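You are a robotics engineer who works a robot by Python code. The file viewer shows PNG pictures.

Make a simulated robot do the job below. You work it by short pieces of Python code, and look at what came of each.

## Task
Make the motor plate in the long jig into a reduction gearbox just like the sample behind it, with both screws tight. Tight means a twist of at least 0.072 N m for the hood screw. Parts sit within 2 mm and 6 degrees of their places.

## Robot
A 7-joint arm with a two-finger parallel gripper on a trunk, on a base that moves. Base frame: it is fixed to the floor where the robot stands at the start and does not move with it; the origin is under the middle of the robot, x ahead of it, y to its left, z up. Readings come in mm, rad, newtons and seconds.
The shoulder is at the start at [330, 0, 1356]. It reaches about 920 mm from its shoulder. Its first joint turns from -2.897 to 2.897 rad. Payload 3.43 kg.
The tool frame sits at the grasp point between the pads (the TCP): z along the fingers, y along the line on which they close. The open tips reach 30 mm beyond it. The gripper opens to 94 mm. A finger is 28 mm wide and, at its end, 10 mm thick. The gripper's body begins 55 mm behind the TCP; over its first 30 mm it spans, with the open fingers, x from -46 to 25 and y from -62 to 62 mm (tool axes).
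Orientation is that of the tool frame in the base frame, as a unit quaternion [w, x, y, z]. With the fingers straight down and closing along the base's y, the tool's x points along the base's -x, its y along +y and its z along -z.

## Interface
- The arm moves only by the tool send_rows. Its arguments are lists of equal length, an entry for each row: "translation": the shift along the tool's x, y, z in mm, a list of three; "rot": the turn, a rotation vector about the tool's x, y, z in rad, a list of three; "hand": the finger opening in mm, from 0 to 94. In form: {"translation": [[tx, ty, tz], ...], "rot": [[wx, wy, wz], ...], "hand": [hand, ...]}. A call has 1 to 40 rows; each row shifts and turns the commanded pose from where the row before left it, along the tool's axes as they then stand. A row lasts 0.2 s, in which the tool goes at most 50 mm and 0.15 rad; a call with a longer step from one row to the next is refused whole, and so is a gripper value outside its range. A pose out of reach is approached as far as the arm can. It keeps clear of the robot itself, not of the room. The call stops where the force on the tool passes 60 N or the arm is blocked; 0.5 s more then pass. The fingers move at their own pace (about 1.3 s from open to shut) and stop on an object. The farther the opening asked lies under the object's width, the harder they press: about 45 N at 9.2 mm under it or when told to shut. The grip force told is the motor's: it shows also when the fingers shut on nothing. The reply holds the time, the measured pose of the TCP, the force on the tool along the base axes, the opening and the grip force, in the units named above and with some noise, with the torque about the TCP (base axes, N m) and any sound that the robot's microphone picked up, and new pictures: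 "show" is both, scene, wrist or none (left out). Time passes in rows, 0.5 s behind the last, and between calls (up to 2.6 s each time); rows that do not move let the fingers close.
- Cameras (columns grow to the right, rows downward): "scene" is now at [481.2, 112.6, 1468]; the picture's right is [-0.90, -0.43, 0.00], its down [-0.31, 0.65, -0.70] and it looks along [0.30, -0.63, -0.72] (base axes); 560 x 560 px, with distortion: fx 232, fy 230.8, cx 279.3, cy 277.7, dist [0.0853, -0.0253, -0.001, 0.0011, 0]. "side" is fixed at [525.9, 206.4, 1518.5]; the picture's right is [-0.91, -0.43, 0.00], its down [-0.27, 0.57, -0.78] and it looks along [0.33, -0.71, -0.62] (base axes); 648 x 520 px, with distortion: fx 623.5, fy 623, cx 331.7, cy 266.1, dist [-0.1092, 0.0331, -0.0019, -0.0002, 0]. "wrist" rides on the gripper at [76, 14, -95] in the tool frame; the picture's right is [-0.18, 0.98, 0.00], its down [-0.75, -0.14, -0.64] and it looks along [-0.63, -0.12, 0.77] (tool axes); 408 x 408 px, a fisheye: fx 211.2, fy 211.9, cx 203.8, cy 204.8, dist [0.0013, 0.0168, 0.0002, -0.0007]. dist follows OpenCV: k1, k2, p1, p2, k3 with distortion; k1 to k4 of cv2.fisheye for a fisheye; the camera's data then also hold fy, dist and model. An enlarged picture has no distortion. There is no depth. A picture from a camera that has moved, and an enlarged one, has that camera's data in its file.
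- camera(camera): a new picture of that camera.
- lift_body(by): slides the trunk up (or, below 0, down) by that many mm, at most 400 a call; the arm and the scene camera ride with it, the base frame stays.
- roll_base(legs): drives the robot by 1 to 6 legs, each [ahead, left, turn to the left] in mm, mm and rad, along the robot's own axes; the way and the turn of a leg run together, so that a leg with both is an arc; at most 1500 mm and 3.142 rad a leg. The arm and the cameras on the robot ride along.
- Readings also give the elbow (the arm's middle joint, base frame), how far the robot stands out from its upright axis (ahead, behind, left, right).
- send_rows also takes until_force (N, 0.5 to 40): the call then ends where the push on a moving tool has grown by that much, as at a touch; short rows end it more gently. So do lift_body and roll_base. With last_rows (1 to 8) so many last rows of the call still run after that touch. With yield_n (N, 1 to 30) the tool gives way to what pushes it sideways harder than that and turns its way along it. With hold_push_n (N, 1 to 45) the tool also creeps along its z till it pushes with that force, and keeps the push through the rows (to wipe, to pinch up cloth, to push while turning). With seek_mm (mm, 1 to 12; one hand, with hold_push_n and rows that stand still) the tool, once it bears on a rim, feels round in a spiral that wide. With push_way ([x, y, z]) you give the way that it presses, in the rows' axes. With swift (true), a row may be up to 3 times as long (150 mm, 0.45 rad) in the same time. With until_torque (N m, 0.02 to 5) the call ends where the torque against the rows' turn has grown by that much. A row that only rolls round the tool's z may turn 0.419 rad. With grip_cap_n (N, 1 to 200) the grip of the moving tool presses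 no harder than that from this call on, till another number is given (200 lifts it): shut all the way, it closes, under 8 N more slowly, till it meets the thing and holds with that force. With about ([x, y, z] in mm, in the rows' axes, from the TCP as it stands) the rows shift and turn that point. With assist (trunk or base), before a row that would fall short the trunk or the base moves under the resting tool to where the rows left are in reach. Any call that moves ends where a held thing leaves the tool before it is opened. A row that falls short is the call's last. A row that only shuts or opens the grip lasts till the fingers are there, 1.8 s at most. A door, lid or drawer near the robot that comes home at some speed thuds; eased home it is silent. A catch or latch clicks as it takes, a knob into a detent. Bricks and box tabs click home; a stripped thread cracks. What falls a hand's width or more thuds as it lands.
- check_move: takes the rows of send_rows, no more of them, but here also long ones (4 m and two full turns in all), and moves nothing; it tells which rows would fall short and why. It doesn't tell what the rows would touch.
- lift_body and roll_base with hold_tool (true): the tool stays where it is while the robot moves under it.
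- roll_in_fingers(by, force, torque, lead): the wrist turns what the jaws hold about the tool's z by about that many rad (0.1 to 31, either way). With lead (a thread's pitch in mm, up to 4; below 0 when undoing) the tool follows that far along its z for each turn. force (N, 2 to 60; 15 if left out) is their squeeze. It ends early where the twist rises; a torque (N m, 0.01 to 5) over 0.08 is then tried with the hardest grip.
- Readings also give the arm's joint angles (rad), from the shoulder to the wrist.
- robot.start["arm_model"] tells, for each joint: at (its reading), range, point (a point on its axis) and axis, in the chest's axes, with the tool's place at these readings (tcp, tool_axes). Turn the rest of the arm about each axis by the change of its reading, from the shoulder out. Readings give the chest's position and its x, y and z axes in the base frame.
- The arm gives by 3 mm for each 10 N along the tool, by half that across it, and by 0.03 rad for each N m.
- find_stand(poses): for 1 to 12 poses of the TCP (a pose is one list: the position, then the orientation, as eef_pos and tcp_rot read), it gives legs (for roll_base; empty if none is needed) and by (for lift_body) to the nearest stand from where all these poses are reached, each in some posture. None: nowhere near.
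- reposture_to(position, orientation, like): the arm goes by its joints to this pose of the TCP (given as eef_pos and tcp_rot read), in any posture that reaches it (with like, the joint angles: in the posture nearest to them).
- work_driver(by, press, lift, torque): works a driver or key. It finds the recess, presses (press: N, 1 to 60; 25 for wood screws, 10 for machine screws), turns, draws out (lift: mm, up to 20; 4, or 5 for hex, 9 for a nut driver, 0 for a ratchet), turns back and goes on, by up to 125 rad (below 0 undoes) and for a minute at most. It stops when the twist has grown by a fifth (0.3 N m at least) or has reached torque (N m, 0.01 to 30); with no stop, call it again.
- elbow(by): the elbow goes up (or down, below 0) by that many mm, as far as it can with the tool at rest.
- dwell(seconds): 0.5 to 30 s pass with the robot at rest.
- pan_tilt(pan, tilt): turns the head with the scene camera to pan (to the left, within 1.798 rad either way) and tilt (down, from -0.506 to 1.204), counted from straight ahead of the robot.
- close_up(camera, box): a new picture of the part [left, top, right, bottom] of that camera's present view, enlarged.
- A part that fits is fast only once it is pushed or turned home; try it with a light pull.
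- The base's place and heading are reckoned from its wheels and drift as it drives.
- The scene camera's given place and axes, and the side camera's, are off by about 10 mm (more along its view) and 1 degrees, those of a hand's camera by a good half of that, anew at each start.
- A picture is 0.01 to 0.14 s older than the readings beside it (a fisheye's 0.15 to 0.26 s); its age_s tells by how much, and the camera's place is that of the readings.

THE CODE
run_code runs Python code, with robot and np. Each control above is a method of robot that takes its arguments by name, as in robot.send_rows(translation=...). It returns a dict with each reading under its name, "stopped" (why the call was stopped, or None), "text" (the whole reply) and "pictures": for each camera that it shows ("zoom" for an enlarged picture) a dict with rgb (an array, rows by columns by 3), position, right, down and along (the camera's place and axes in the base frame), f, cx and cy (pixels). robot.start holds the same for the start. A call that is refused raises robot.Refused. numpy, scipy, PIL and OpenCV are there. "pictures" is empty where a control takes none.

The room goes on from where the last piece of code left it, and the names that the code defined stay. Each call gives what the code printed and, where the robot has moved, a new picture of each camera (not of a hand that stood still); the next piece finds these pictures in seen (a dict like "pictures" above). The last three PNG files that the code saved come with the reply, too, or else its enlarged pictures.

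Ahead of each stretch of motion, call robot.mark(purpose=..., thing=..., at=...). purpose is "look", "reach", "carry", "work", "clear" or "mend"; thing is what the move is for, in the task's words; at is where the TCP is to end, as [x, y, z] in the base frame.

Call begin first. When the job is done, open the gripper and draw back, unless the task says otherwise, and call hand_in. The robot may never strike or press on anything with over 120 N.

Request:
begin()

```text
The code runs in /workdir/runs/start0.
time: 0.0
eef_pos: [487.7, -378.3, 1169.2]
tcp_rot: [0.0, 0.0, 1.0, 0.0]
wrist_force: [0.1, -0.2, -0.8]
ft_torque: [-0.02, 0.01, 0.0]
opening: 94.1
finger_force: 0.1
joint angles: [2.152, 1.354, -1.384, 2.33, 1.539, -1.854, 0.152]
elbow: [161.0, -323.0, 1280.6]
trunk travel left (down, up): [-551.0, 59.0]
robot x, y, heading: [1.5, -1.0, -0.001]
stands out: [535.0, 450.0, 290.0, 439.0]
chest position: [329.4, 0.6, 1356.1]
chest axes: [[1.0, 0.0, -0.0001], [0.0, 1.0, 0.0001], [0.0001, -0.0001, 1.0]]
head pan, tilt: [-1.127, 0.801]
at 0 s; pictures: scene, wrist, side
```

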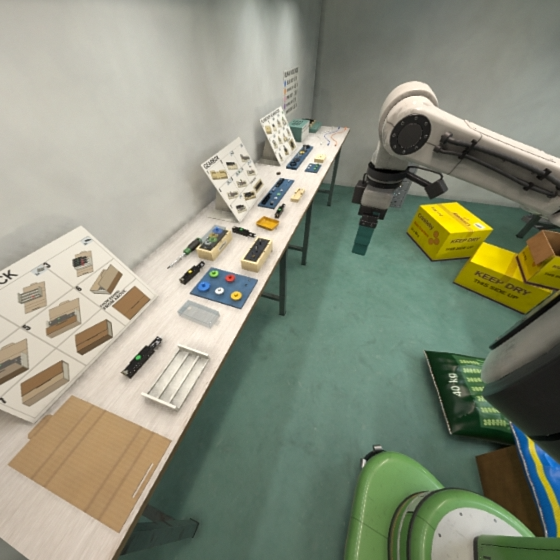

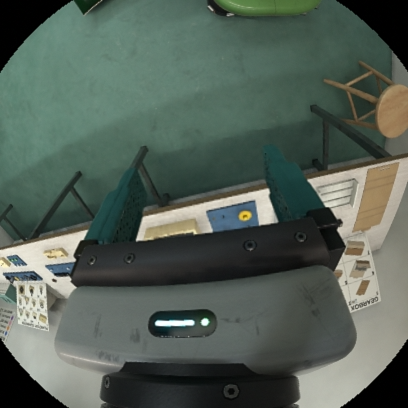

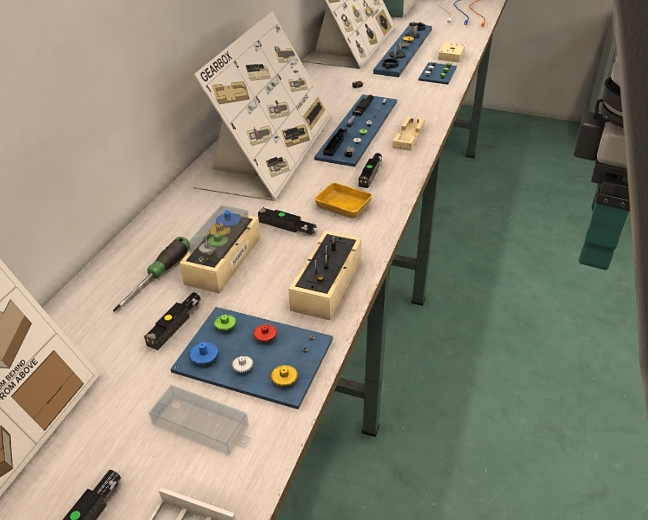

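```python
print(robot.start.keys())
print(robot.start['arm_model'])
for k,v in robot.start['pictures'].items():
    print(k,{a:(b if a!='rgb' else b.shape) for a,b in v.items()})
r=robot.close_up(camera='side',box=[170,190,290,300])
r=robot.close_up(camera='side',box=[270,215,380,325])
r=robot.close_up(camera='side',box=[165,280,345,420])
print(r['text'])
print(r['pictures']['zoom']['rgb'].shape)
```

```text
dict_keys(['stopped', 'text', 'time', 'eef_pos', 'tcp_rot', 'wrist_force', 'ft_torque', 'opening', 'finger_force', 'joint angles', 'elbow', 'trunk travel left (down, up)', 'robot x, y, heading', 'stands out', 'chest position', 'chest axes', 'head pan, tilt', 'pictures', 'arm_model'])
{'at': [2.15286, 1.35455, -1.38387, 2.32967, 1.53868, -1.85406, 0.15219], 'range': [[-2.86234, 2.86234], [-1.15192, 2.16421], [-2.56563, 2.56563], [0.03491, 2.56563], [-2.86234, 2.86234], [-2.00713, 2.00713], [-3.00197, 3.00197]], 'point': [[-0.1, 0.1, 100.2], [-0.1, 0.1, 0.2], [-59.9, -90.7, -23.6], [-169.3, -324.1, -72.6], [-63.4, -345.8, -44.3], [158.7, -377.2, 18.2], [158.7, -377.2, -51.8]], 'axis': [[0.0001, -0.0001, -1.0], [-0.8353, 0.5497, -0.0001], [-0.5369, -0.8159, -0.2146], [-0.2712, -0.0739, 0.9597], [0.9491, 0.1453, 0.2794], [0.1513, -0.9885, 0.0], [-0.0001, 0.0, -1.0]], 'slides': [False, False, False, False, False, False, False], 'tcp': [158.7, -377.2, -186.8], 'tool_axes': [[-1.0, 0.0002, 0.0001], [0.0002, 1.0, 0.0], [-0.0001, 0.0, -1.0]]}
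scene {'position': array([ 481.2,  112.6, 1468. ]), 'right': array([-0.9033, -0.429 ,  0.    ]), 'down': array([-0.3082,  0.6489, -0.6957]), 'along': array([ 0.2984, -0.6284, -0.7183]), 'f': 232.0, 'cx': 279.3, 'cy': 277.7, 'fy': 230.8, 'dist': array([ 0.0853, -0.0253, -0.001 ,  0.0011,  0.    ]), 'model': 'radial', 'age_s': 0.043, 'rgb': (560, 560, 3)}
wrist {'position': array([ 412.1, -362.2, 1265.5]), 'right': array([ 1.829e-01,  9.832e-01, -5.000e-04]), 'down': array([ 0.754 , -0.14  ,  0.6418]), 'along': array([ 0.6309, -0.1178, -0.7668]), 'f': 211.2, 'cx': 203.8, 'cy': 204.8, 'fy': 211.9, 'dist': array([ 0.0013,  0.0168,  0.0002, -0.0007]), 'model': 'fisheye', 'age_s': 0.216, 'rgb': (408, 408, 3)}
side {'position': array([ 525.9,  206.4, 1518.5]), 'right': array([-0.9051, -0.4251,  0.    ]), 'down': array([-0.2655,  0.5653, -0.781 ]), 'along': array([ 0.332 , -0.7069, -0.6246]), 'f': 623.5, 'cx': 331.7, 'cy': 266.1, 'fy': 623.0, 'dist': array([-0.1092,  0.0331, -0.0019, -0.0002,  0.    ]), 'model': 'radial', 'age_s': 0.049, 'rgb': (520, 648, 3)}
3.55 times; it has an f, cx and cy of its own
(520, 648, 3)
at 0 s; pictures: 002_zoom.png, 003_zoom.png, 004_zoom.png
```

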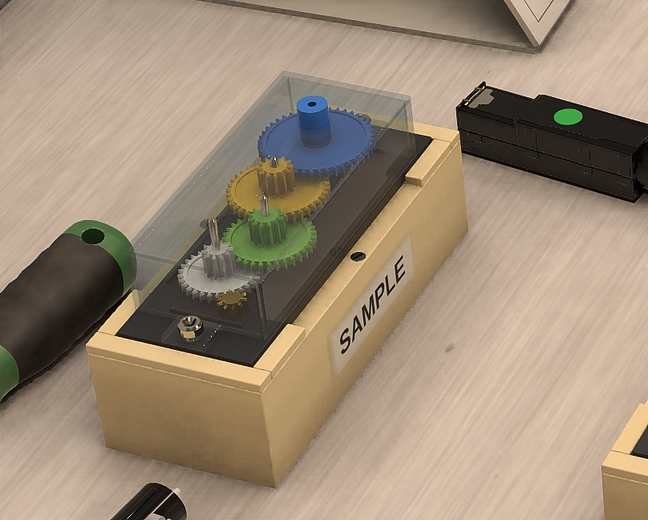

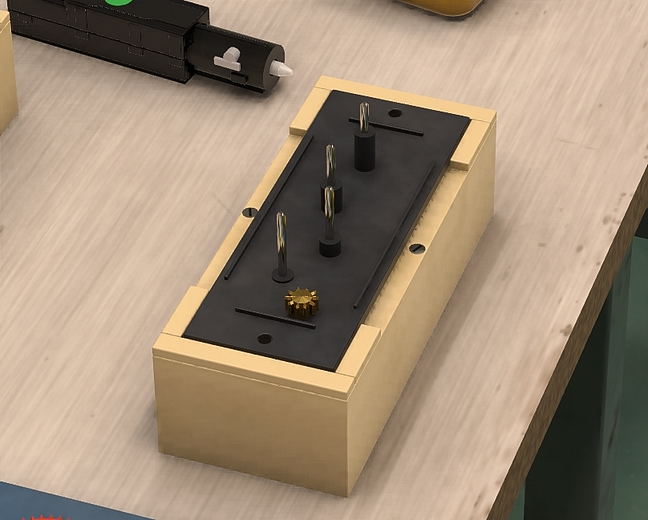

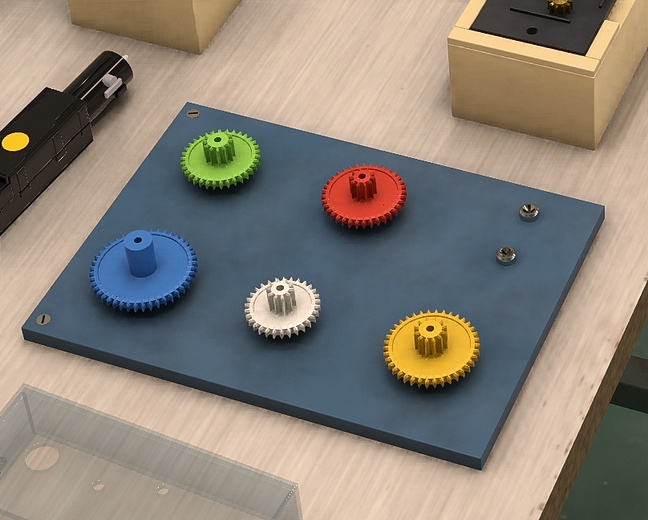

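```python
r=robot.close_up(camera='side',box=[185,5,335,205])
r=robot.close_up(camera='side',box=[140,370,260,470])
r=robot.close_up(camera='side',box=[100,225,210,355])
```

```text
at 0 s; pictures: 005_zoom.png, 006_zoom.png, 007_zoom.png
```

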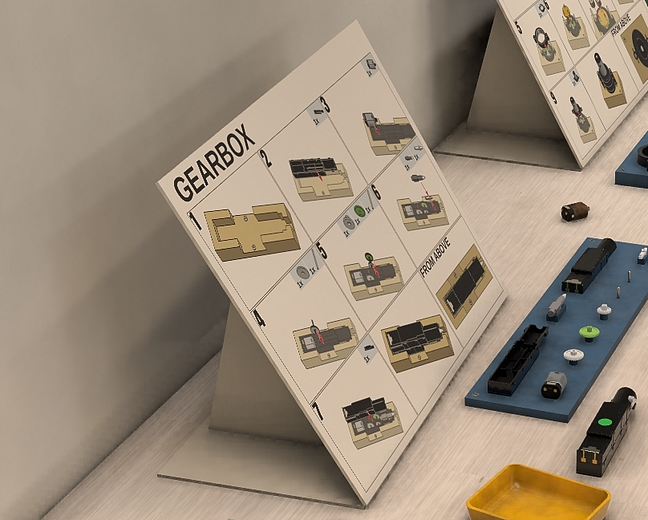

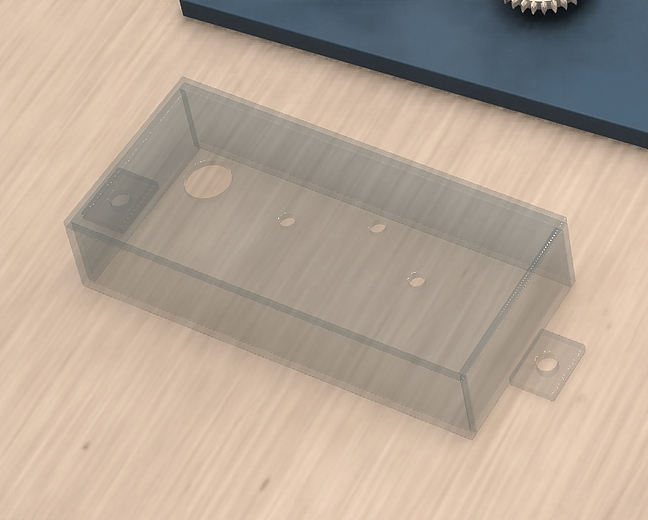

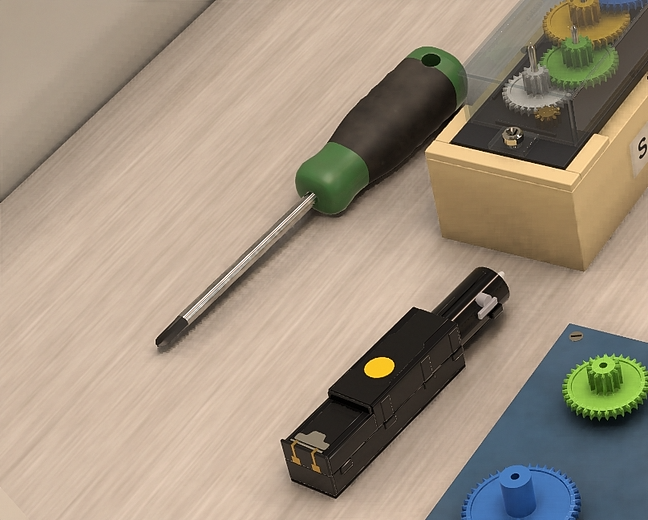

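```python
import cv2, numpy as np
from PIL import Image
from scipy.spatial.transform import Rotation as Rot
np.set_printoptions(precision=2,suppress=True,linewidth=150)
def ray(p,uv):
    uv=np.array(uv,float).reshape(-1,2)
    K=np.array([[p['f'],0,p['cx']],[0,p.get('fy',p['f']),p['cy']],[0,0,1]],float)
    if p.get('model')=='fisheye':
        xd=(uv-[p['cx'],p['cy']])/[K[0,0],K[1,1]]
        td=np.linalg.norm(xd,axis=1); th=td.copy(); k=p['dist']
        for i in range(20):
            th=td/(1+k[0]*th**2+k[1]*th**4+k[2]*th**6+k[3]*th**8)
        d=np.c_[xd/np.maximum(td,1e-9)[:,None]*np.sin(th)[:,None],np.cos(th)]
    elif p.get('dist') is not None:
        n=cv2.undistortPoints(uv.reshape(-1,1,2),K,np.array(p['dist'],float)).reshape(-1,2)
        d=np.c_[n,np.ones(len(n))]
    else:
        d=np.c_[(uv-[p['cx'],p['cy']])/[K[0,0],K[1,1]],np.ones(len(uv))]
    M=np.array([p['right'],p['down'],p['along']])
    d=d@M
    return d/np.linalg.norm(d,axis=1)[:,None]
def onz(p,uv,z):
    d=ray(p,uv); o=np.array(p['position'])
    return (o+d*((z-o[2])/d[:,2])[:,None]).squeeze()
def proj(p,X):
    X=np.array(X,float).reshape(-1,3)
    M=np.array([p['right'],p['down'],p['along']])
    c=(X-p['position'])@M.T
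    f=np.array([p['f'],p.get('fy',p['f'])]); cc=np.array([p['cx'],p['cy']])
    if p.get('model')=='fisheye':
        r=np.linalg.norm(c[:,:2],axis=1); th=np.arctan2(r,c[:,2]);k=p['dist']
        td=th*(1+k[0]*th**2+k[1]*th**4+k[2]*th**6+k[3]*th**8)
        return (c[:,:2]/r[:,None]*td[:,None]*f+cc).squeeze()
    n=c[:,:2]/c[:,2:]
    if p.get('dist') is not None:
        k1,k2,p1,p2,k3=p['dist']; x,y=n.T; r2=x*x+y*y; s=1+k1*r2+k2*r2**2+k3*r2**3
        n=np.c_[x*s+2*p1*x*y+p2*(r2+2*x*x), y*s+p1*(r2+2*y*y)+2*p2*x*y]
    return (n*f+cc).squeeze()
def tri(obs):
    A=np.zeros((3,3));b=np.zeros(3)
    for p,uv in obs:
        d=ray(p,uv)[0];P=np.eye(3)-np.outer(d,d);A+=P;b+=P@p['position']
    X=np.linalg.solve(A,b)
    return X,[np.linalg.norm(np.cross(X-p['position'],ray(p,uv)[0])) for p,uv in obs]
def save(img,name,s=1):
    if isinstance(img,dict): img=img['rgb']
    if s!=1: img=cv2.resize(img,None,fx=s,fy=s,interpolation=cv2.INTER_CUBIC)
    Image.fromarray(np.asarray(img).astype(np.uint8)).save(name)
def zoom(cam,box):
    return robot.close_up(camera=cam,box=[int(round(b)) for b in box])['pictures']['zoom']
P0=robot.start['pictures']
print(tri([(P0['side'],(284.5,371)),(P0['scene'],(236,294)),(P0['wrist'],(245,215))]))
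print(tri([(P0['side'],(332,336)),(P0['scene'],(258,280)),(P0['wrist'],(207,210))]))
print(tri([(P0['side'],(299,405)),(P0['scene'],(242,307)),(P0['wrist'],(254,200))]))
z1=zoom('side',[175,235,235,283]);z2=zoom('side',[200,195,270,251]);z3=zoom('side',[290,325,330,357])
for z in (z1,z2,z3): print({a:(b if a!='rgb' else b.shape) for a,b in z.items()})
```

```text
(array([ 854.29, -320.79,  814.71]), [np.float64(8.938510283427414), np.float64(7.742319210055449), np.float64(8.057038226022856)])
(array([ 826.72, -430.87,  799.05]), [np.float64(9.455374453263147), np.float64(6.595755942101009), np.float64(7.4865050238196815)])
(array([ 813.31, -288.76,  797.07]), [np.float64(6.280993371521571), np.float64(5.884621722724557), np.float64(5.516845091669787)])
{'position': array([ 525.9,  206.4, 1518.5]), 'right': array([-0.91, -0.43,  0.  ]), 'down': array([-0.27,  0.57, -0.78]), 'along': array([ 0.33, -0.71, -0.62]), 'f': 6646.2, 'cx': 1681.6, 'cy': 334.8, 'age_s': 0.049, 'rgb': (520, 648, 3)}
{'position': array([ 525.9,  206.4, 1518.5]), 'right': array([-0.91, -0.43,  0.  ]), 'down': array([-0.27,  0.57, -0.78]), 'along': array([ 0.33, -0.71, -0.62]), 'f': 5714.3, 'cx': 1213.8, 'cy': 656.6, 'age_s': 0.049, 'rgb': (520, 648, 3)}
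{'position': array([ 525.9,  206.4, 1518.5]), 'right': array([-0.91, -0.43,  0.  ]), 'down': array([-0.27,  0.57, -0.78]), 'along': array([ 0.33, -0.71, -0.62]), 'f': 9199.4, 'cx': 645.3, 'cy': -849.6, 'age_s': 0.049, 'rgb': (520, 648, 3)}
at 0 s; pictures: 008_zoom.png, 009_zoom.png, 010_zoom.png
```

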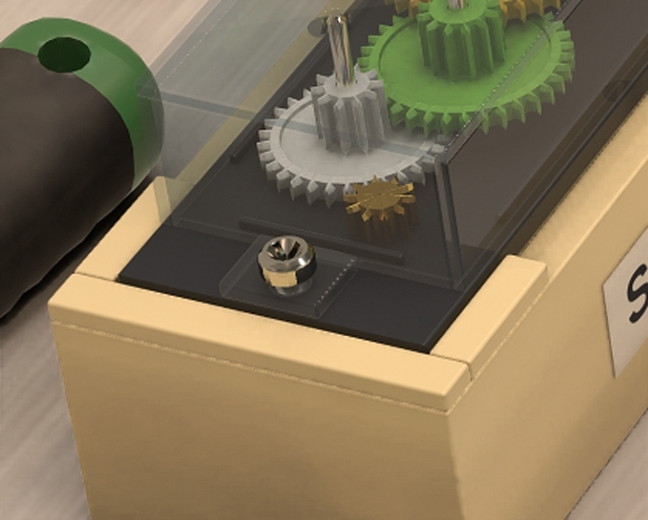

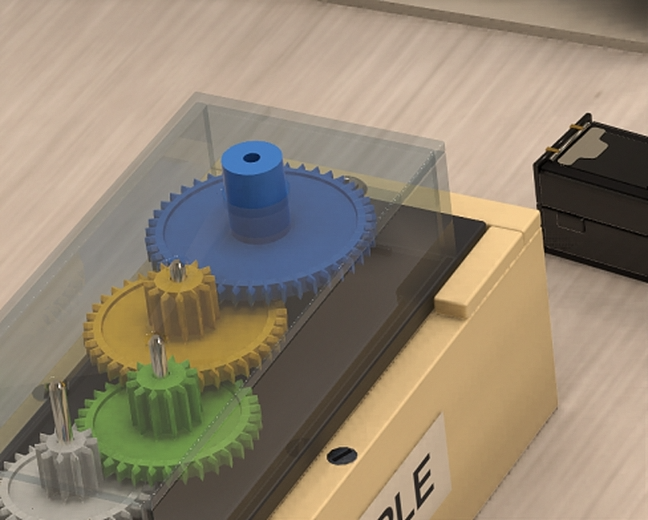

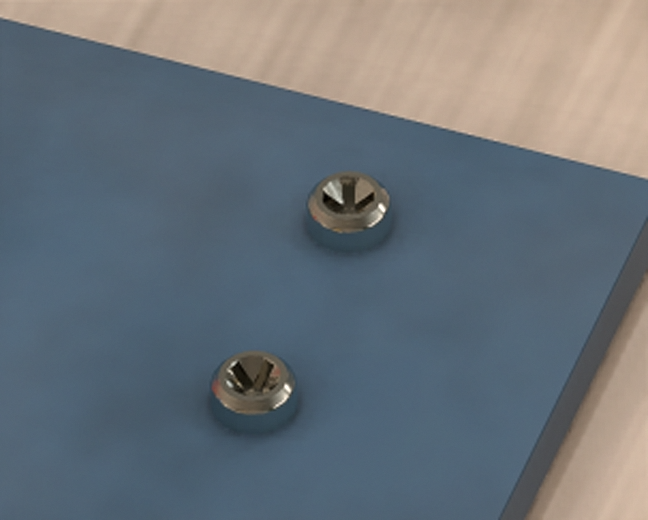

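```python
S=P0['side']
for n,uv,z in [('edge1',(270,520),795),('edge2',(440,160),795),('matA',(299,405),800),('matB',(332,336),800),('matC',(216,306),800),('matD',(171,369),800),
  ('jig fl',(289,310),795),('jig fr',(331,320),795),('screwdriver tip',(114,310),800),('sd end',(184,241),810),('hood',(200,425),795),('sample',(220,260),795),('wall',(110,240),795),('wall',(200,150),795)]:
    print(n,onz(S,uv,z))
def ortho(p,z,x0,x1,y0,y1,s):
    # picture: up=+x, left=+y
    xs=np.arange(x1,x0,-1/s);ys=np.arange(y1,y0,-1/s)
    Y,X=np.meshgrid(ys,xs)
    uv=proj(p,np.c_[X.ravel(),Y.ravel(),np.full(X.size,z)]).reshape(X.shape+(2,)).astype(np.float32)
    return cv2.remap(np.ascontiguousarray(p['rgb']),uv[...,0],uv[...,1],cv2.INTER_CUBIC)
save(ortho(S,795,700,1250,-900,0,1.2),'top.png')
z=zoom('scene',[100,180,320,400]); save(z,'sc.png')
```

```text
edge1 [ 764.2  -120.05  795.  ]
edge2 [  849.12 -1087.54   795.  ]
matA [ 813.46 -294.37  800.  ]
matB [ 830.19 -442.66  800.  ]
matC [1040.73 -423.07  800.  ]
matD [1023.91 -270.94  800.  ]
jig fl [ 925.4  -472.54  795.  ]
jig fr [ 849.91 -480.72  795.  ]
screwdriver tip [1194.56 -338.2   800.  ]
sd end [1193.06 -544.41  810.  ]
hood [ 925.91 -204.82  795.  ]
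sample [1109.05 -539.42  795.  ]
wall [1344.52 -499.88  795.  ]
wall [1395.38 -887.09  795.  ]
at 0 s; pictures: top.png, sc.png
```

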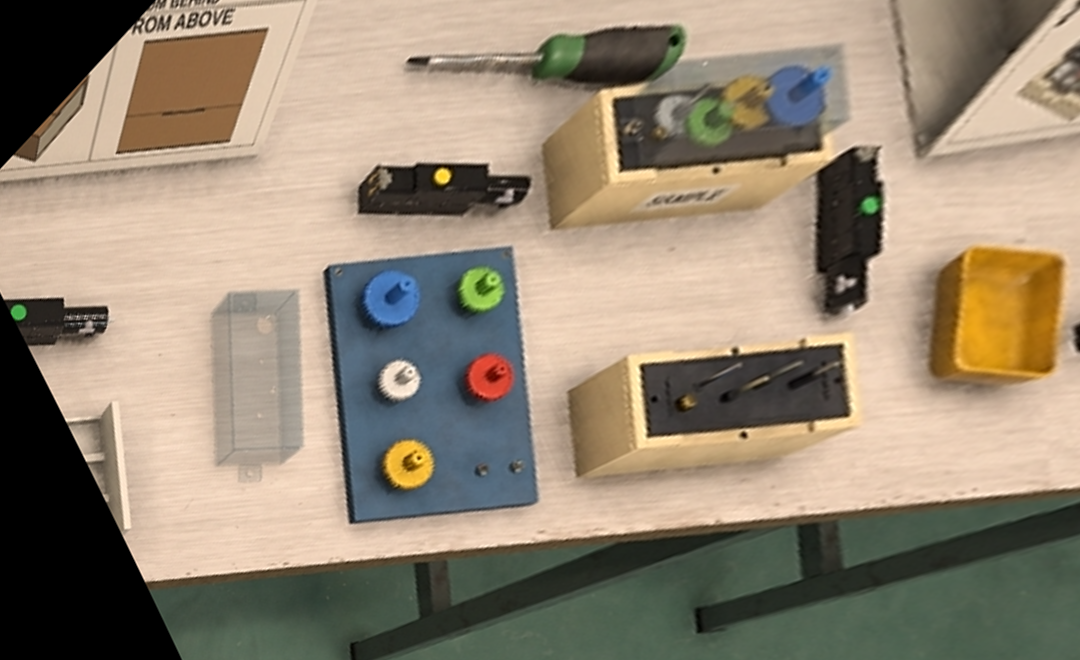

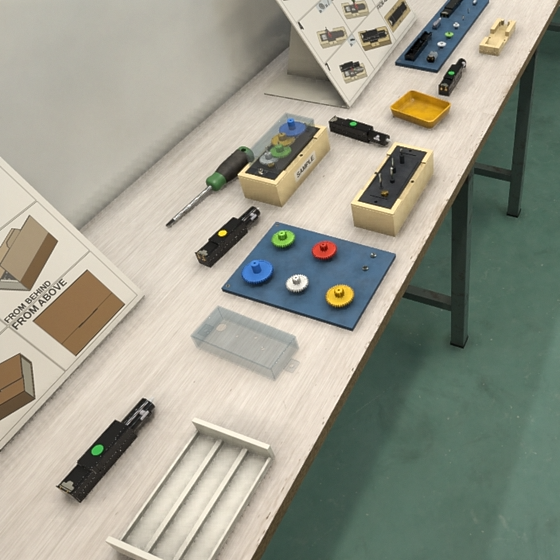

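```python
z=zoom('side',[540,110,648,280]); save(z,'a.png')
z=zoom('wrist',[40,100,370,300]); save(z,'b.png')
z=zoom('scene',[280,280,560,560]); save(z,'c.png')
C=P0['scene']
for n,uv,zz in [('base corner',(368,455),250),('base front',(345,555),250),('base side',(480,505),250),('bag',(425,351),100),('bag2',(450,435),50),('box',(476,457),200),('box',(490,500),0),('ybox',(453,281),0),('ybox',(520,312),0),('ybox2',(435,259),0),('leg',(282,314),0),('leg',(304,264),0),('leg',(192,534),0),('leg',(330,204),0)]:
    print(n,onz(C,uv,zz))
W=P0['wrist']
for n,uv,zz in [('leg',(144,148),0),('leg',(78,173),0),('leg',(312,107),0),('stool',(325,80),0),('base',(260,15),200),('base',(215,8),100)]:
    print(n,onz(W,uv,zz))
```

```text
base corner [ 225.69 -192.12  250.  ]
base front [248.19 104.26 250.  ]
base side [-158.46 -224.96  250.  ]
bag [ -23.84 -898.73  100.  ]
bag2 [-161.06 -503.84   50.  ]
box [-185.17 -399.61  200.  ]
box [-330.4  -331.79    0.  ]
ybox [ -237.31 -1758.23     0.  ]
ybox [ -647.1  -1606.43     0.  ]
ybox2 [ -101.93 -2003.96     0.  ]
leg [ 906.12 -830.21    0.  ]
leg [  959.62 -1432.06     0.  ]
leg [782.8  317.98   0.  ]
leg [ 1071.76 -2609.11     0.  ]
leg [ 897.39 -858.19    0.  ]
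leg [  956.1  -1464.65     0.  ]
leg [783.71 268.41   0.  ]
stool [606.45 361.14   0.  ]
base [240.52 -72.8  200.  ]
base [ 164.63 -261.63  100.  ]
at 0 s; pictures: a.png, b.png, c.png
```

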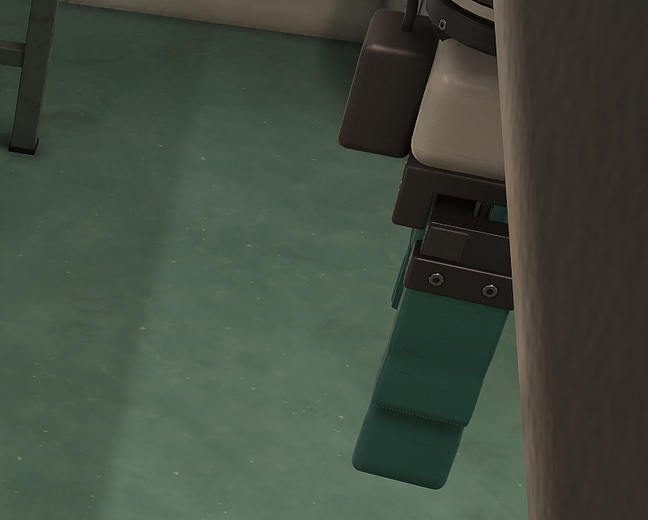

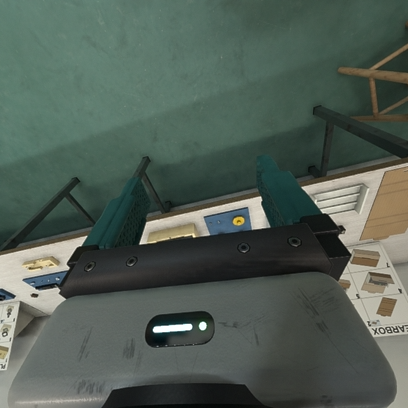

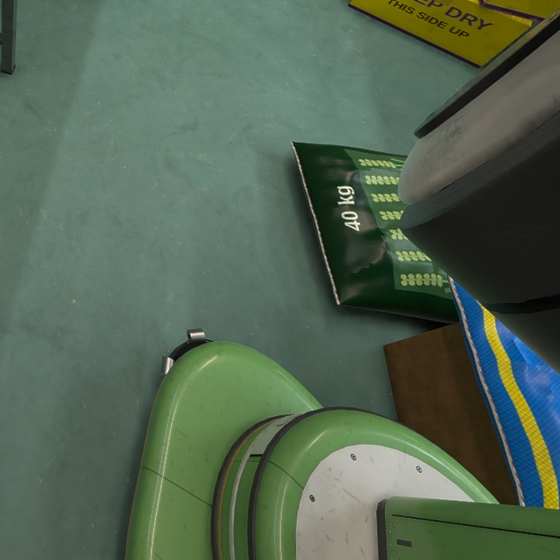

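```python
AM=robot.start['arm_model']
def fk(q):
    pts=np.array(AM['point']);ax=np.array(AM['axis']);R=np.eye(3);t=np.zeros(3);out=[]
    for i in range(7):
        out.append(R@pts[i]+t)
        Ri=Rot.from_rotvec(ax[i]/np.linalg.norm(ax[i])*(q[i]-AM['at'][i])).as_matrix()
        t=R@(pts[i]-Ri@pts[i])+t;R=R@Ri
    return R@np.array(AM['tcp'])+t,R@np.array(AM['tool_axes']).T,np.array(out)
for e in (0.035,0.3,0.6,1,1.5,2,2.33,2.565):
    q=list(AM['at']);q[3]=e;print(e,np.linalg.norm(fk(q)[2][5]))
def q2R(q): return Rot.from_quat([q[1],q[2],q[3],q[0]]).as_matrix()
def R2q(R):
    q=Rot.from_matrix(R).as_quat();return [q[3],q[0],q[1],q[2]]
def Rz(a): return Rot.from_rotvec([0,0,a]).as_matrix()
def Ry(a): return Rot.from_rotvec([0,a,0]).as_matrix()
def Rx(a): return Rot.from_rotvec([a,0,0]).as_matrix()
RD=np.diag([-1.,1,-1])
def down(deg): return Rz(np.radians(deg))@RD
def rows_from(p,R,poses):
    T=[];W=[]
    for p2,R2 in poses:
        T.append((R.T@(np.array(p2)-p)).tolist());W.append(Rot.from_matrix(R.T@R2).as_rotvec().tolist());p,R=np.array(p2,float),R2
    return T,W
p0=np.array(robot.start['eef_pos']);R0=q2R(robot.start['tcp_rot'])
def test(base,h,dz,poses):
    ps=[(Rz(-h)@(np.array(p,float)-[base[0],base[1],dz]),Rz(-h)@R) for p,R in poses]
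    T,W=rows_from(p0,R0,ps)
    return robot.check_move(translation=T,rot=W,hand=[50]*len(T))
RH=Rz(np.radians(5))@Ry(-np.pi/2)@RD
print(RH)
for base,h in [((230,-292),-0.5),((268,-237),-0.7)]:
    print('==',base,h)
    print('gears',test(base,h,-100,[((930,-330,950),down(5)),((860,-335,840),down(5)),((900,-540,890),down(5)),((920,-205,835),down(0)),((900,-570,890),down(-85))])['text'])
    print('sd',test(base,h,-200,[((1000,-490,950),down(-85)),((1197,-490,930),down(-85)),((1197,-490,828),down(-85))])['text'])
    print('regrip',test(base,h,-100,[((830,-200,830),down(5)),((800,-200,900),down(5)),((760,-200,850),RH),((830,-200,812),RH)])['text'])
    print('drive',test(base,h,-50,[((895,-500,1045),down(5)),((905,-640,1045),down(5))])['text'])
```

```text
0.035 705.2499334764948
0.3 716.3201303720089
0.6 713.7204638029381
1 685.4233462205452
1.5 611.9370332192674
2 500.52098893891906
2.33 409.53312356954945
2.565 337.89803147888335
[[-0.   -0.09  1.  ]
 [-0.    1.    0.09]
 [-1.    0.   -0.  ]]
== (230, -292) -0.5
gears would fall short: row 1, 2, 3, 4, 5 (row 1: joint 4 at its end (1 is at the shoulder); short by 614.0 mm and 0.506 rad; another posture of the arm reaches the last pose; with assist the robot looks for a place from which the rows are in reach)
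sd would fall short: row 1, 2, 3 (row 1: joint 4 at its end (1 is at the shoulder); short by 506.0 mm and 0.768 rad; another posture of the arm reaches the last pose; with assist the robot looks for a place from which the rows are in reach)
regrip would fall short: row 1, 2, 3, 4 (row 1: joint 4 at its end (1 is at the shoulder); short by 703.0 mm and 0.524 rad; another posture of the arm reaches the last pose; with assist the robot looks for a place from which the rows are in reach)
drive would fall short: row 1, 2 (row 1: joint 4 at its end (1 is at the shoulder); short by 445.0 mm and 0.471 rad; another posture of the arm reaches the last pose; with assist the robot looks for a place from which the rows are in reach)
== (268, -237) -0.7
gears would fall short: row 1, 2, 3, 4, 5 (row 1: joint 4 at its end (1 is at the shoulder); short by 662.0 mm and 0.698 rad; another posture of the arm reaches the last pose; with assist the robot looks for a place from which the rows are in reach)
sd would fall short: row 1, 2, 3 (row 1: joint 4 at its end (1 is at the shoulder); short by 591.0 mm and 0.663 rad; another posture of the arm reaches the last pose; with assist the robot looks for a place from which the rows are in reach)
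regrip would fall short: row 1, 2, 3, 4 (row 1: joint 4 at its end (1 is at the shoulder); short by 732.0 mm and 0.716 rad; another posture of the arm reaches the last pose; with assist the robot looks for a place from which the rows are in reach)
drive would fall short: row 1, 2 (row 1: joint 4 at its end (1 is at the shoulder); short by 510.0 mm and 0.663 rad; another posture of the arm reaches the last pose; with assist the robot looks for a place from which the rows are in reach)
at 0 s; pictures: scene, wrist, side
```

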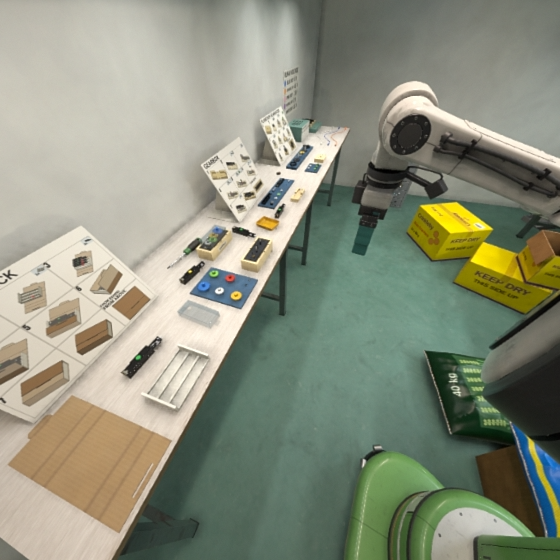

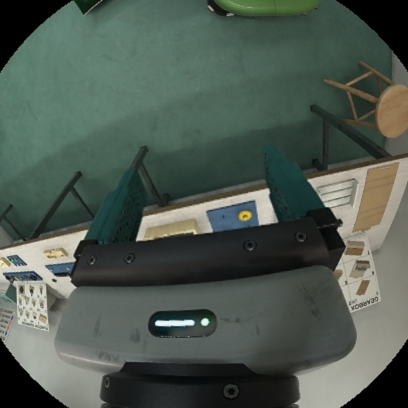

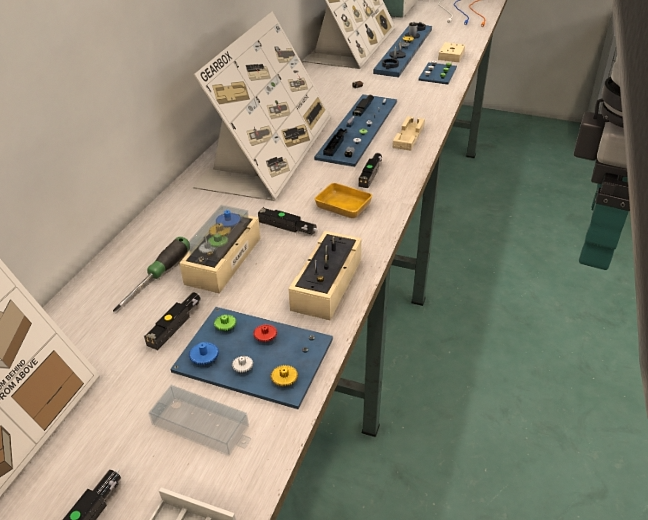

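```python
def test(base,h,dz,poses):
    ps=[(np.array([750,-280,1060.]),RD)]+[(Rz(-h)@(np.array(p,float)-[base[0],base[1],dz]),Rz(-h)@R) for p,R in poses]
    T,W=rows_from(p0,R0,ps)
    return robot.check_move(translation=T,rot=W,hand=[50]*len(T))
for base,h in [((230,-292),-0.5),((268,-237),-0.7)]:
    print('==',base,h)
    print('gears',test(base,h,-50,[((930,-330,950),down(5)),((860,-335,840),down(5)),((900,-540,890),down(5)),((920,-205,835),down(0)),((900,-570,890),down(-85))])['text'])
    print('sd',test(base,h,-200,[((1000,-490,950),down(-85)),((1197,-490,930),down(-85)),((1197,-490,828),down(-85))])['text'])
    print('sd',test(base,h,-200,[((1000,-490,950),down(90)),((1197,-490,930),down(90)),((1197,-490,828),down(90))])['text'])
    print('regrip',test(base,h,-100,[((830,-200,830),down(5)),((800,-200,900),down(5)),((760,-200,850),RH),((830,-200,812),RH)])['text'])
    print('drive',test(base,h,-50,[((895,-500,1045),down(5)),((905,-640,1045),down(5))])['text'])
r=test(base,h,-50,[((895,-500,1045),down(5))]);print(r)
z=zoom('wrist',[60,0,340,110]); save(z,'b.png',2)
z=zoom('scene',[400,330,560,560]); save(z,'c.png')
```

```text
== (230, -292) -0.5
gears every row is in reach
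sd every row is in reach
sd every row is in reach
regrip every row is in reach
drive every row is in reach
== (268, -237) -0.7
gears every row is in reach
sd every row is in reach
sd every row is in reach
regrip would fall short: row 2, 3, 4, 5 (row 2: joint 4, 6 at its end (1 is at the shoulder); short by 481.0 mm and 0.489 rad; another posture of the arm reaches the last pose; with assist the robot looks for a place from which the rows are in reach)
drive every row is in reach
{'stopped': None, 'text': 'every row is in reach', 'every row is in reach': '', 'pictures': {}}
at 0 s; pictures: scene, wrist, side, b.png, c.png
```

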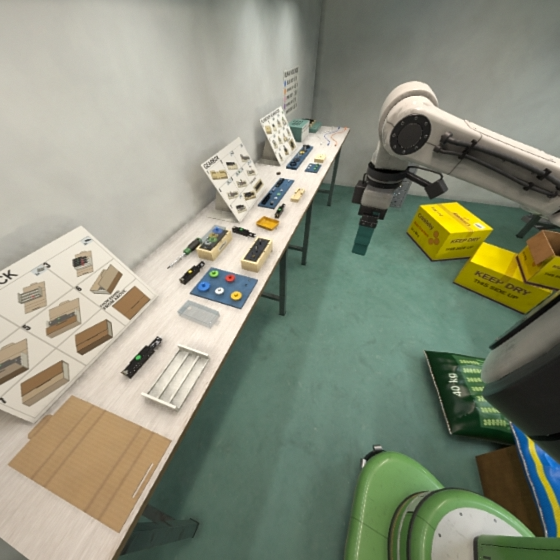

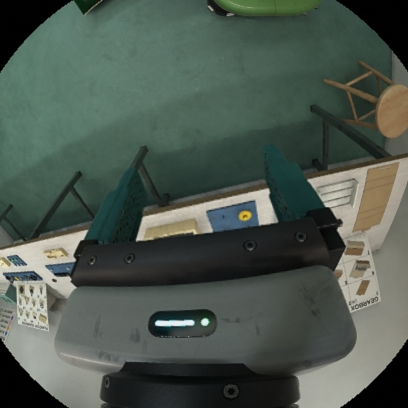

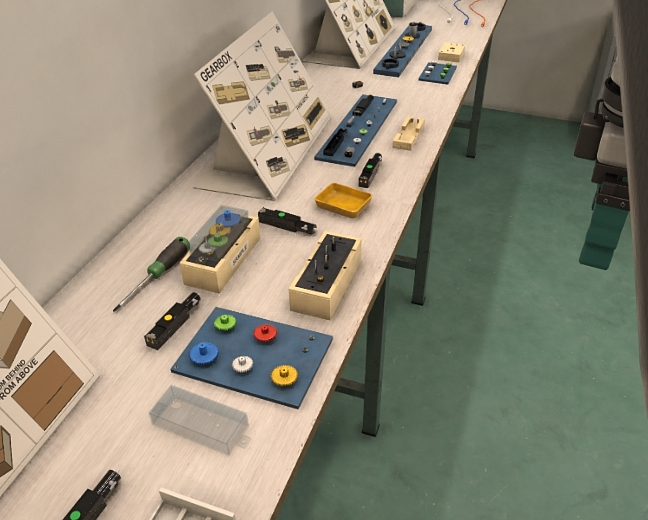

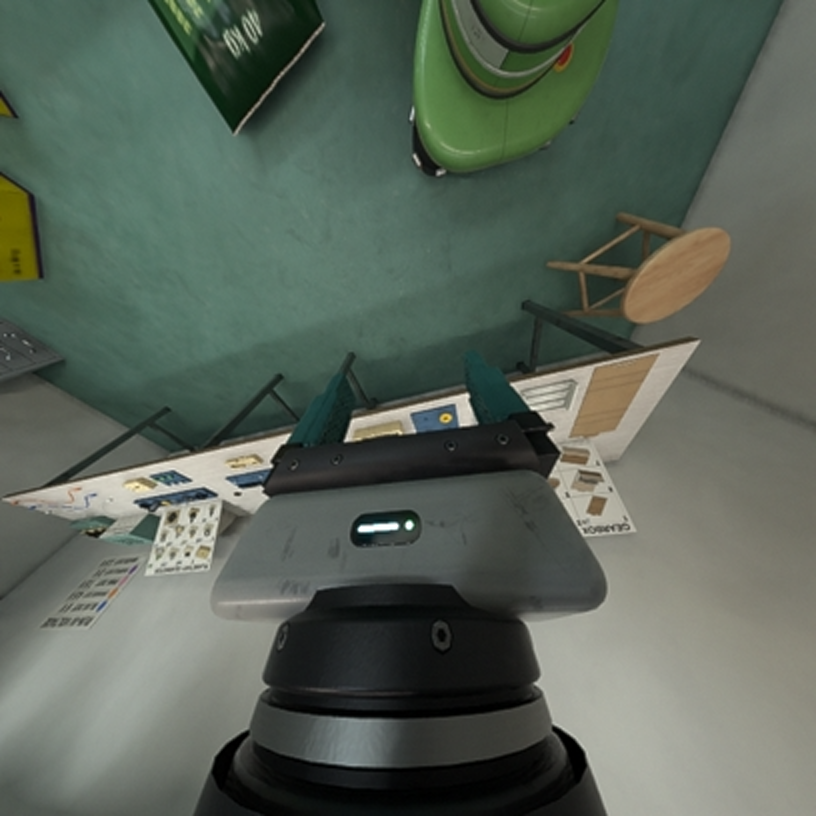

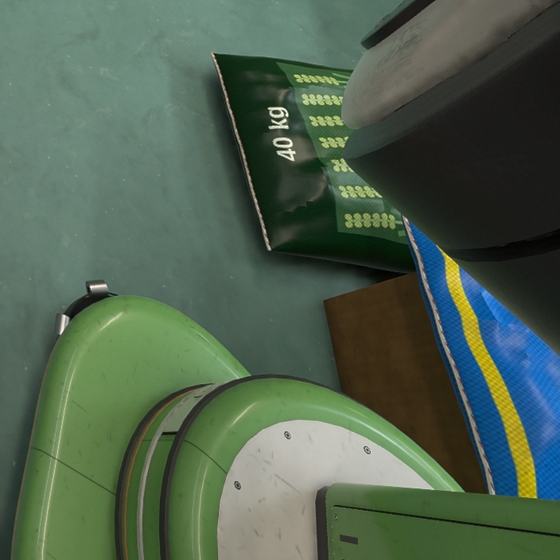

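```python
REF={}
for n,b in dict(jig=[265,222,385,324],sample=[160,195,285,295],mat=[165,290,345,420],matL=[170,300,278,386],matR=[232,315,340,410],hood=[140,370,260,466],sd=[100,228,208,318]).items():
    REF[n]=zoom('side',b)
for n,b in dict(jig=[212,210,305,303],mat=[170,250,263,343],sample=[160,200,253,293]).items():
    REF['sc_'+n]=zoom('scene',b)
robot.mark(purpose='reach',thing='white gear (stand at the bench)',at=[477,-858,1169])
r=robot.roll_base(legs=[[298,-228,-0.5]]);print(r['text'])
robot.mark(purpose='look',thing='gears, jig and sample',at=list(r['eef_pos']))
r=robot.pan_tilt(pan=0.15,tilt=1.1);print(r['text'])
print({a:(b if a!='rgb' else b.shape) for a,b in r['pictures']['scene'].items()})
```

```text
time: 2.9
eef_pos: [472.8, -857.6, 1169.6]
tcp_rot: [-0.001, 0.248, 0.969, 0.0]
wrist_force: [1.0, 0.1, -0.7]
ft_torque: [0.03, -0.01, 0.0]
opening: 94.1
finger_force: 0.0
joint angles: [2.152, 1.354, -1.384, 2.33, 1.539, -1.854, 0.152]
elbow: [209.6, -651.3, 1282.9]
trunk travel left (down, up): [-551.0, 59.0]
robot x, y, heading: [227.7, -292.6, -0.501]
stands out: [535.0, 450.0, 326.0, 440.0]
chest position: [515.7, -448.9, 1355.8]
chest axes: [[0.8762, -0.482, -0.0002], [0.482, 0.8762, 0.0002], [0.0001, -0.0003, 1.0]]
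head pan, tilt: [-1.127, 0.801]
time: 4.8
eef_pos: [471.9, -856.0, 1169.5]
tcp_rot: [-0.001, 0.248, 0.969, 0.0]
wrist_force: [0.1, 0.4, -0.2]
ft_torque: [0.01, -0.03, -0.03]
opening: 94.1
finger_force: 0.2
joint angles: [2.152, 1.354, -1.384, 2.33, 1.539, -1.854, 0.152]
elbow: [209.9, -652.3, 1284.5]
trunk travel left (down, up): [-551.0, 59.0]
robot x, y, heading: [228.6, -288.2, -0.507]
stands out: [542.0, 450.0, 327.0, 439.0]
chest position: [515.9, -448.6, 1356.7]
chest axes: [[0.8765, -0.4814, -0.0001], [0.4814, 0.8765, 0.0001], [0.0, -0.0001, 1.0]]
head pan, tilt: [0.15, 1.098]
{'position': array([ 773. , -356.1, 1443.9]), 'right': array([-0.34, -0.94, -0.  ]), 'down': array([-0.84,  0.31, -0.46]), 'along': array([ 0.43, -0.16, -0.89]), 'f': 232.0, 'cx': 279.3, 'cy': 277.7, 'fy': 230.8, 'dist': array([ 0.09, -0.03, -0.  ,  0.  ,  0.  ]), 'model': 'radial', 'age_s': 0.047, 'rgb': (560, 560, 3)}
at 5 s; pictures: scene, wrist, side, 045_zoom.png, 046_zoom.png, 047_zoom.png
```

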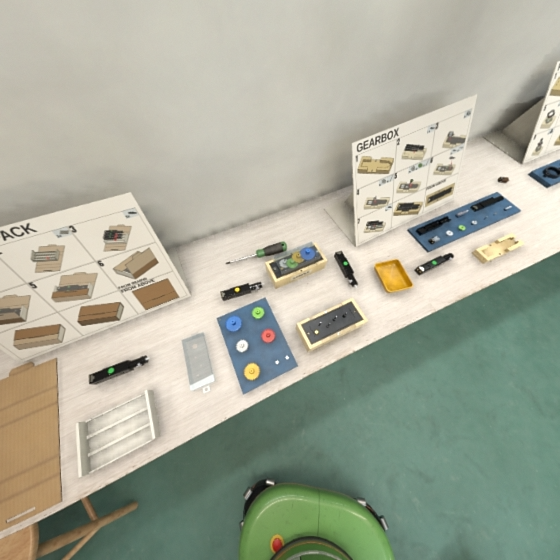

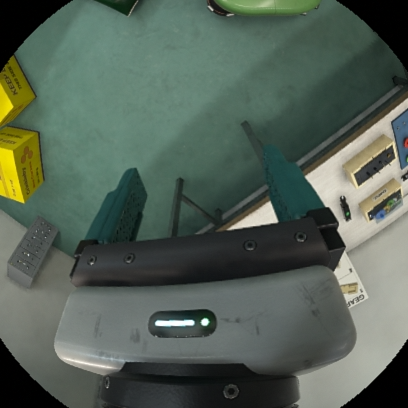

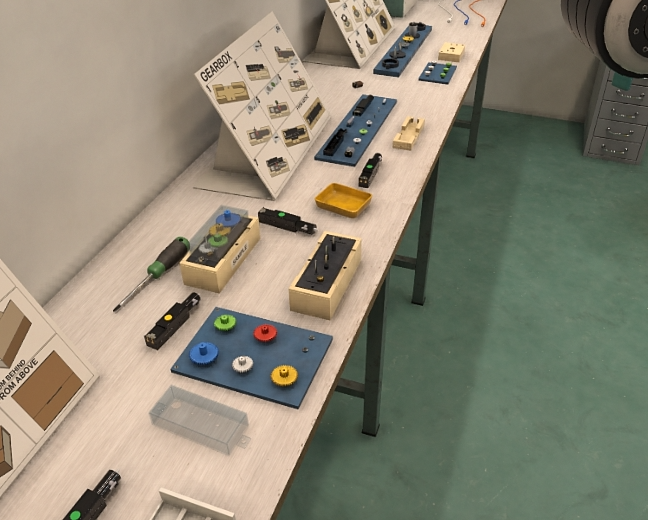

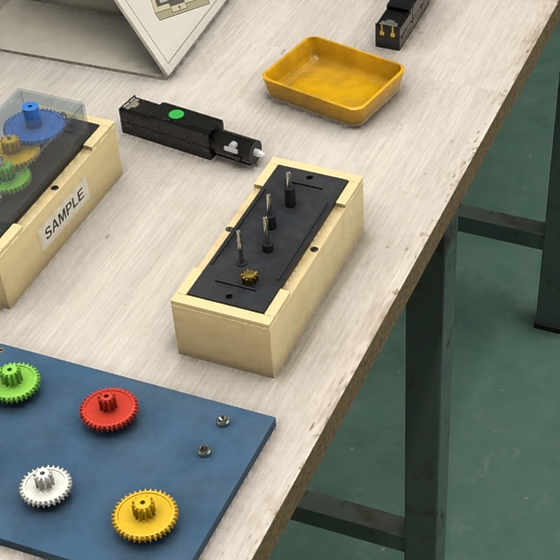

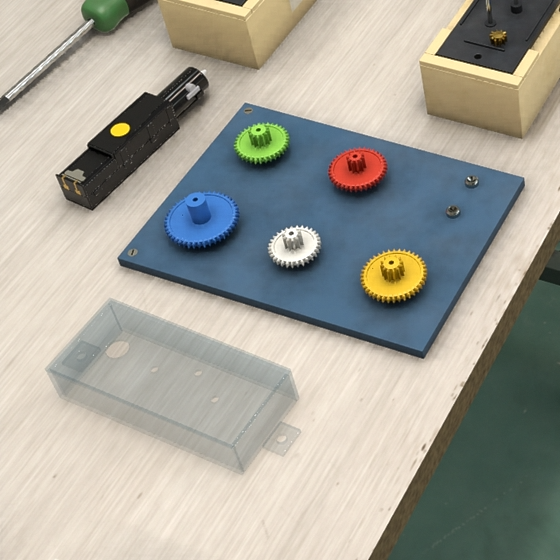

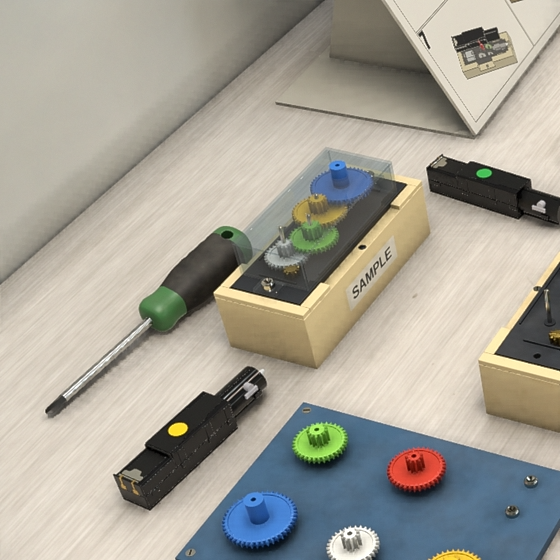

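```python
for n,b in dict(jig=[290,280,376,366],mat=[210,295,310,395],sample=[255,225,335,305],hood=[160,320,245,405],sd=[215,215,300,300]).items():
    REF['s2_'+n]=zoom('scene',b)
REF['s2']=seen['scene']
for n in ('jig','mat','sample'): save(REF['s2_'+n],n+'.png',2)
```

```text
at 5 s; pictures: jig.png, mat.png, sample.png
```

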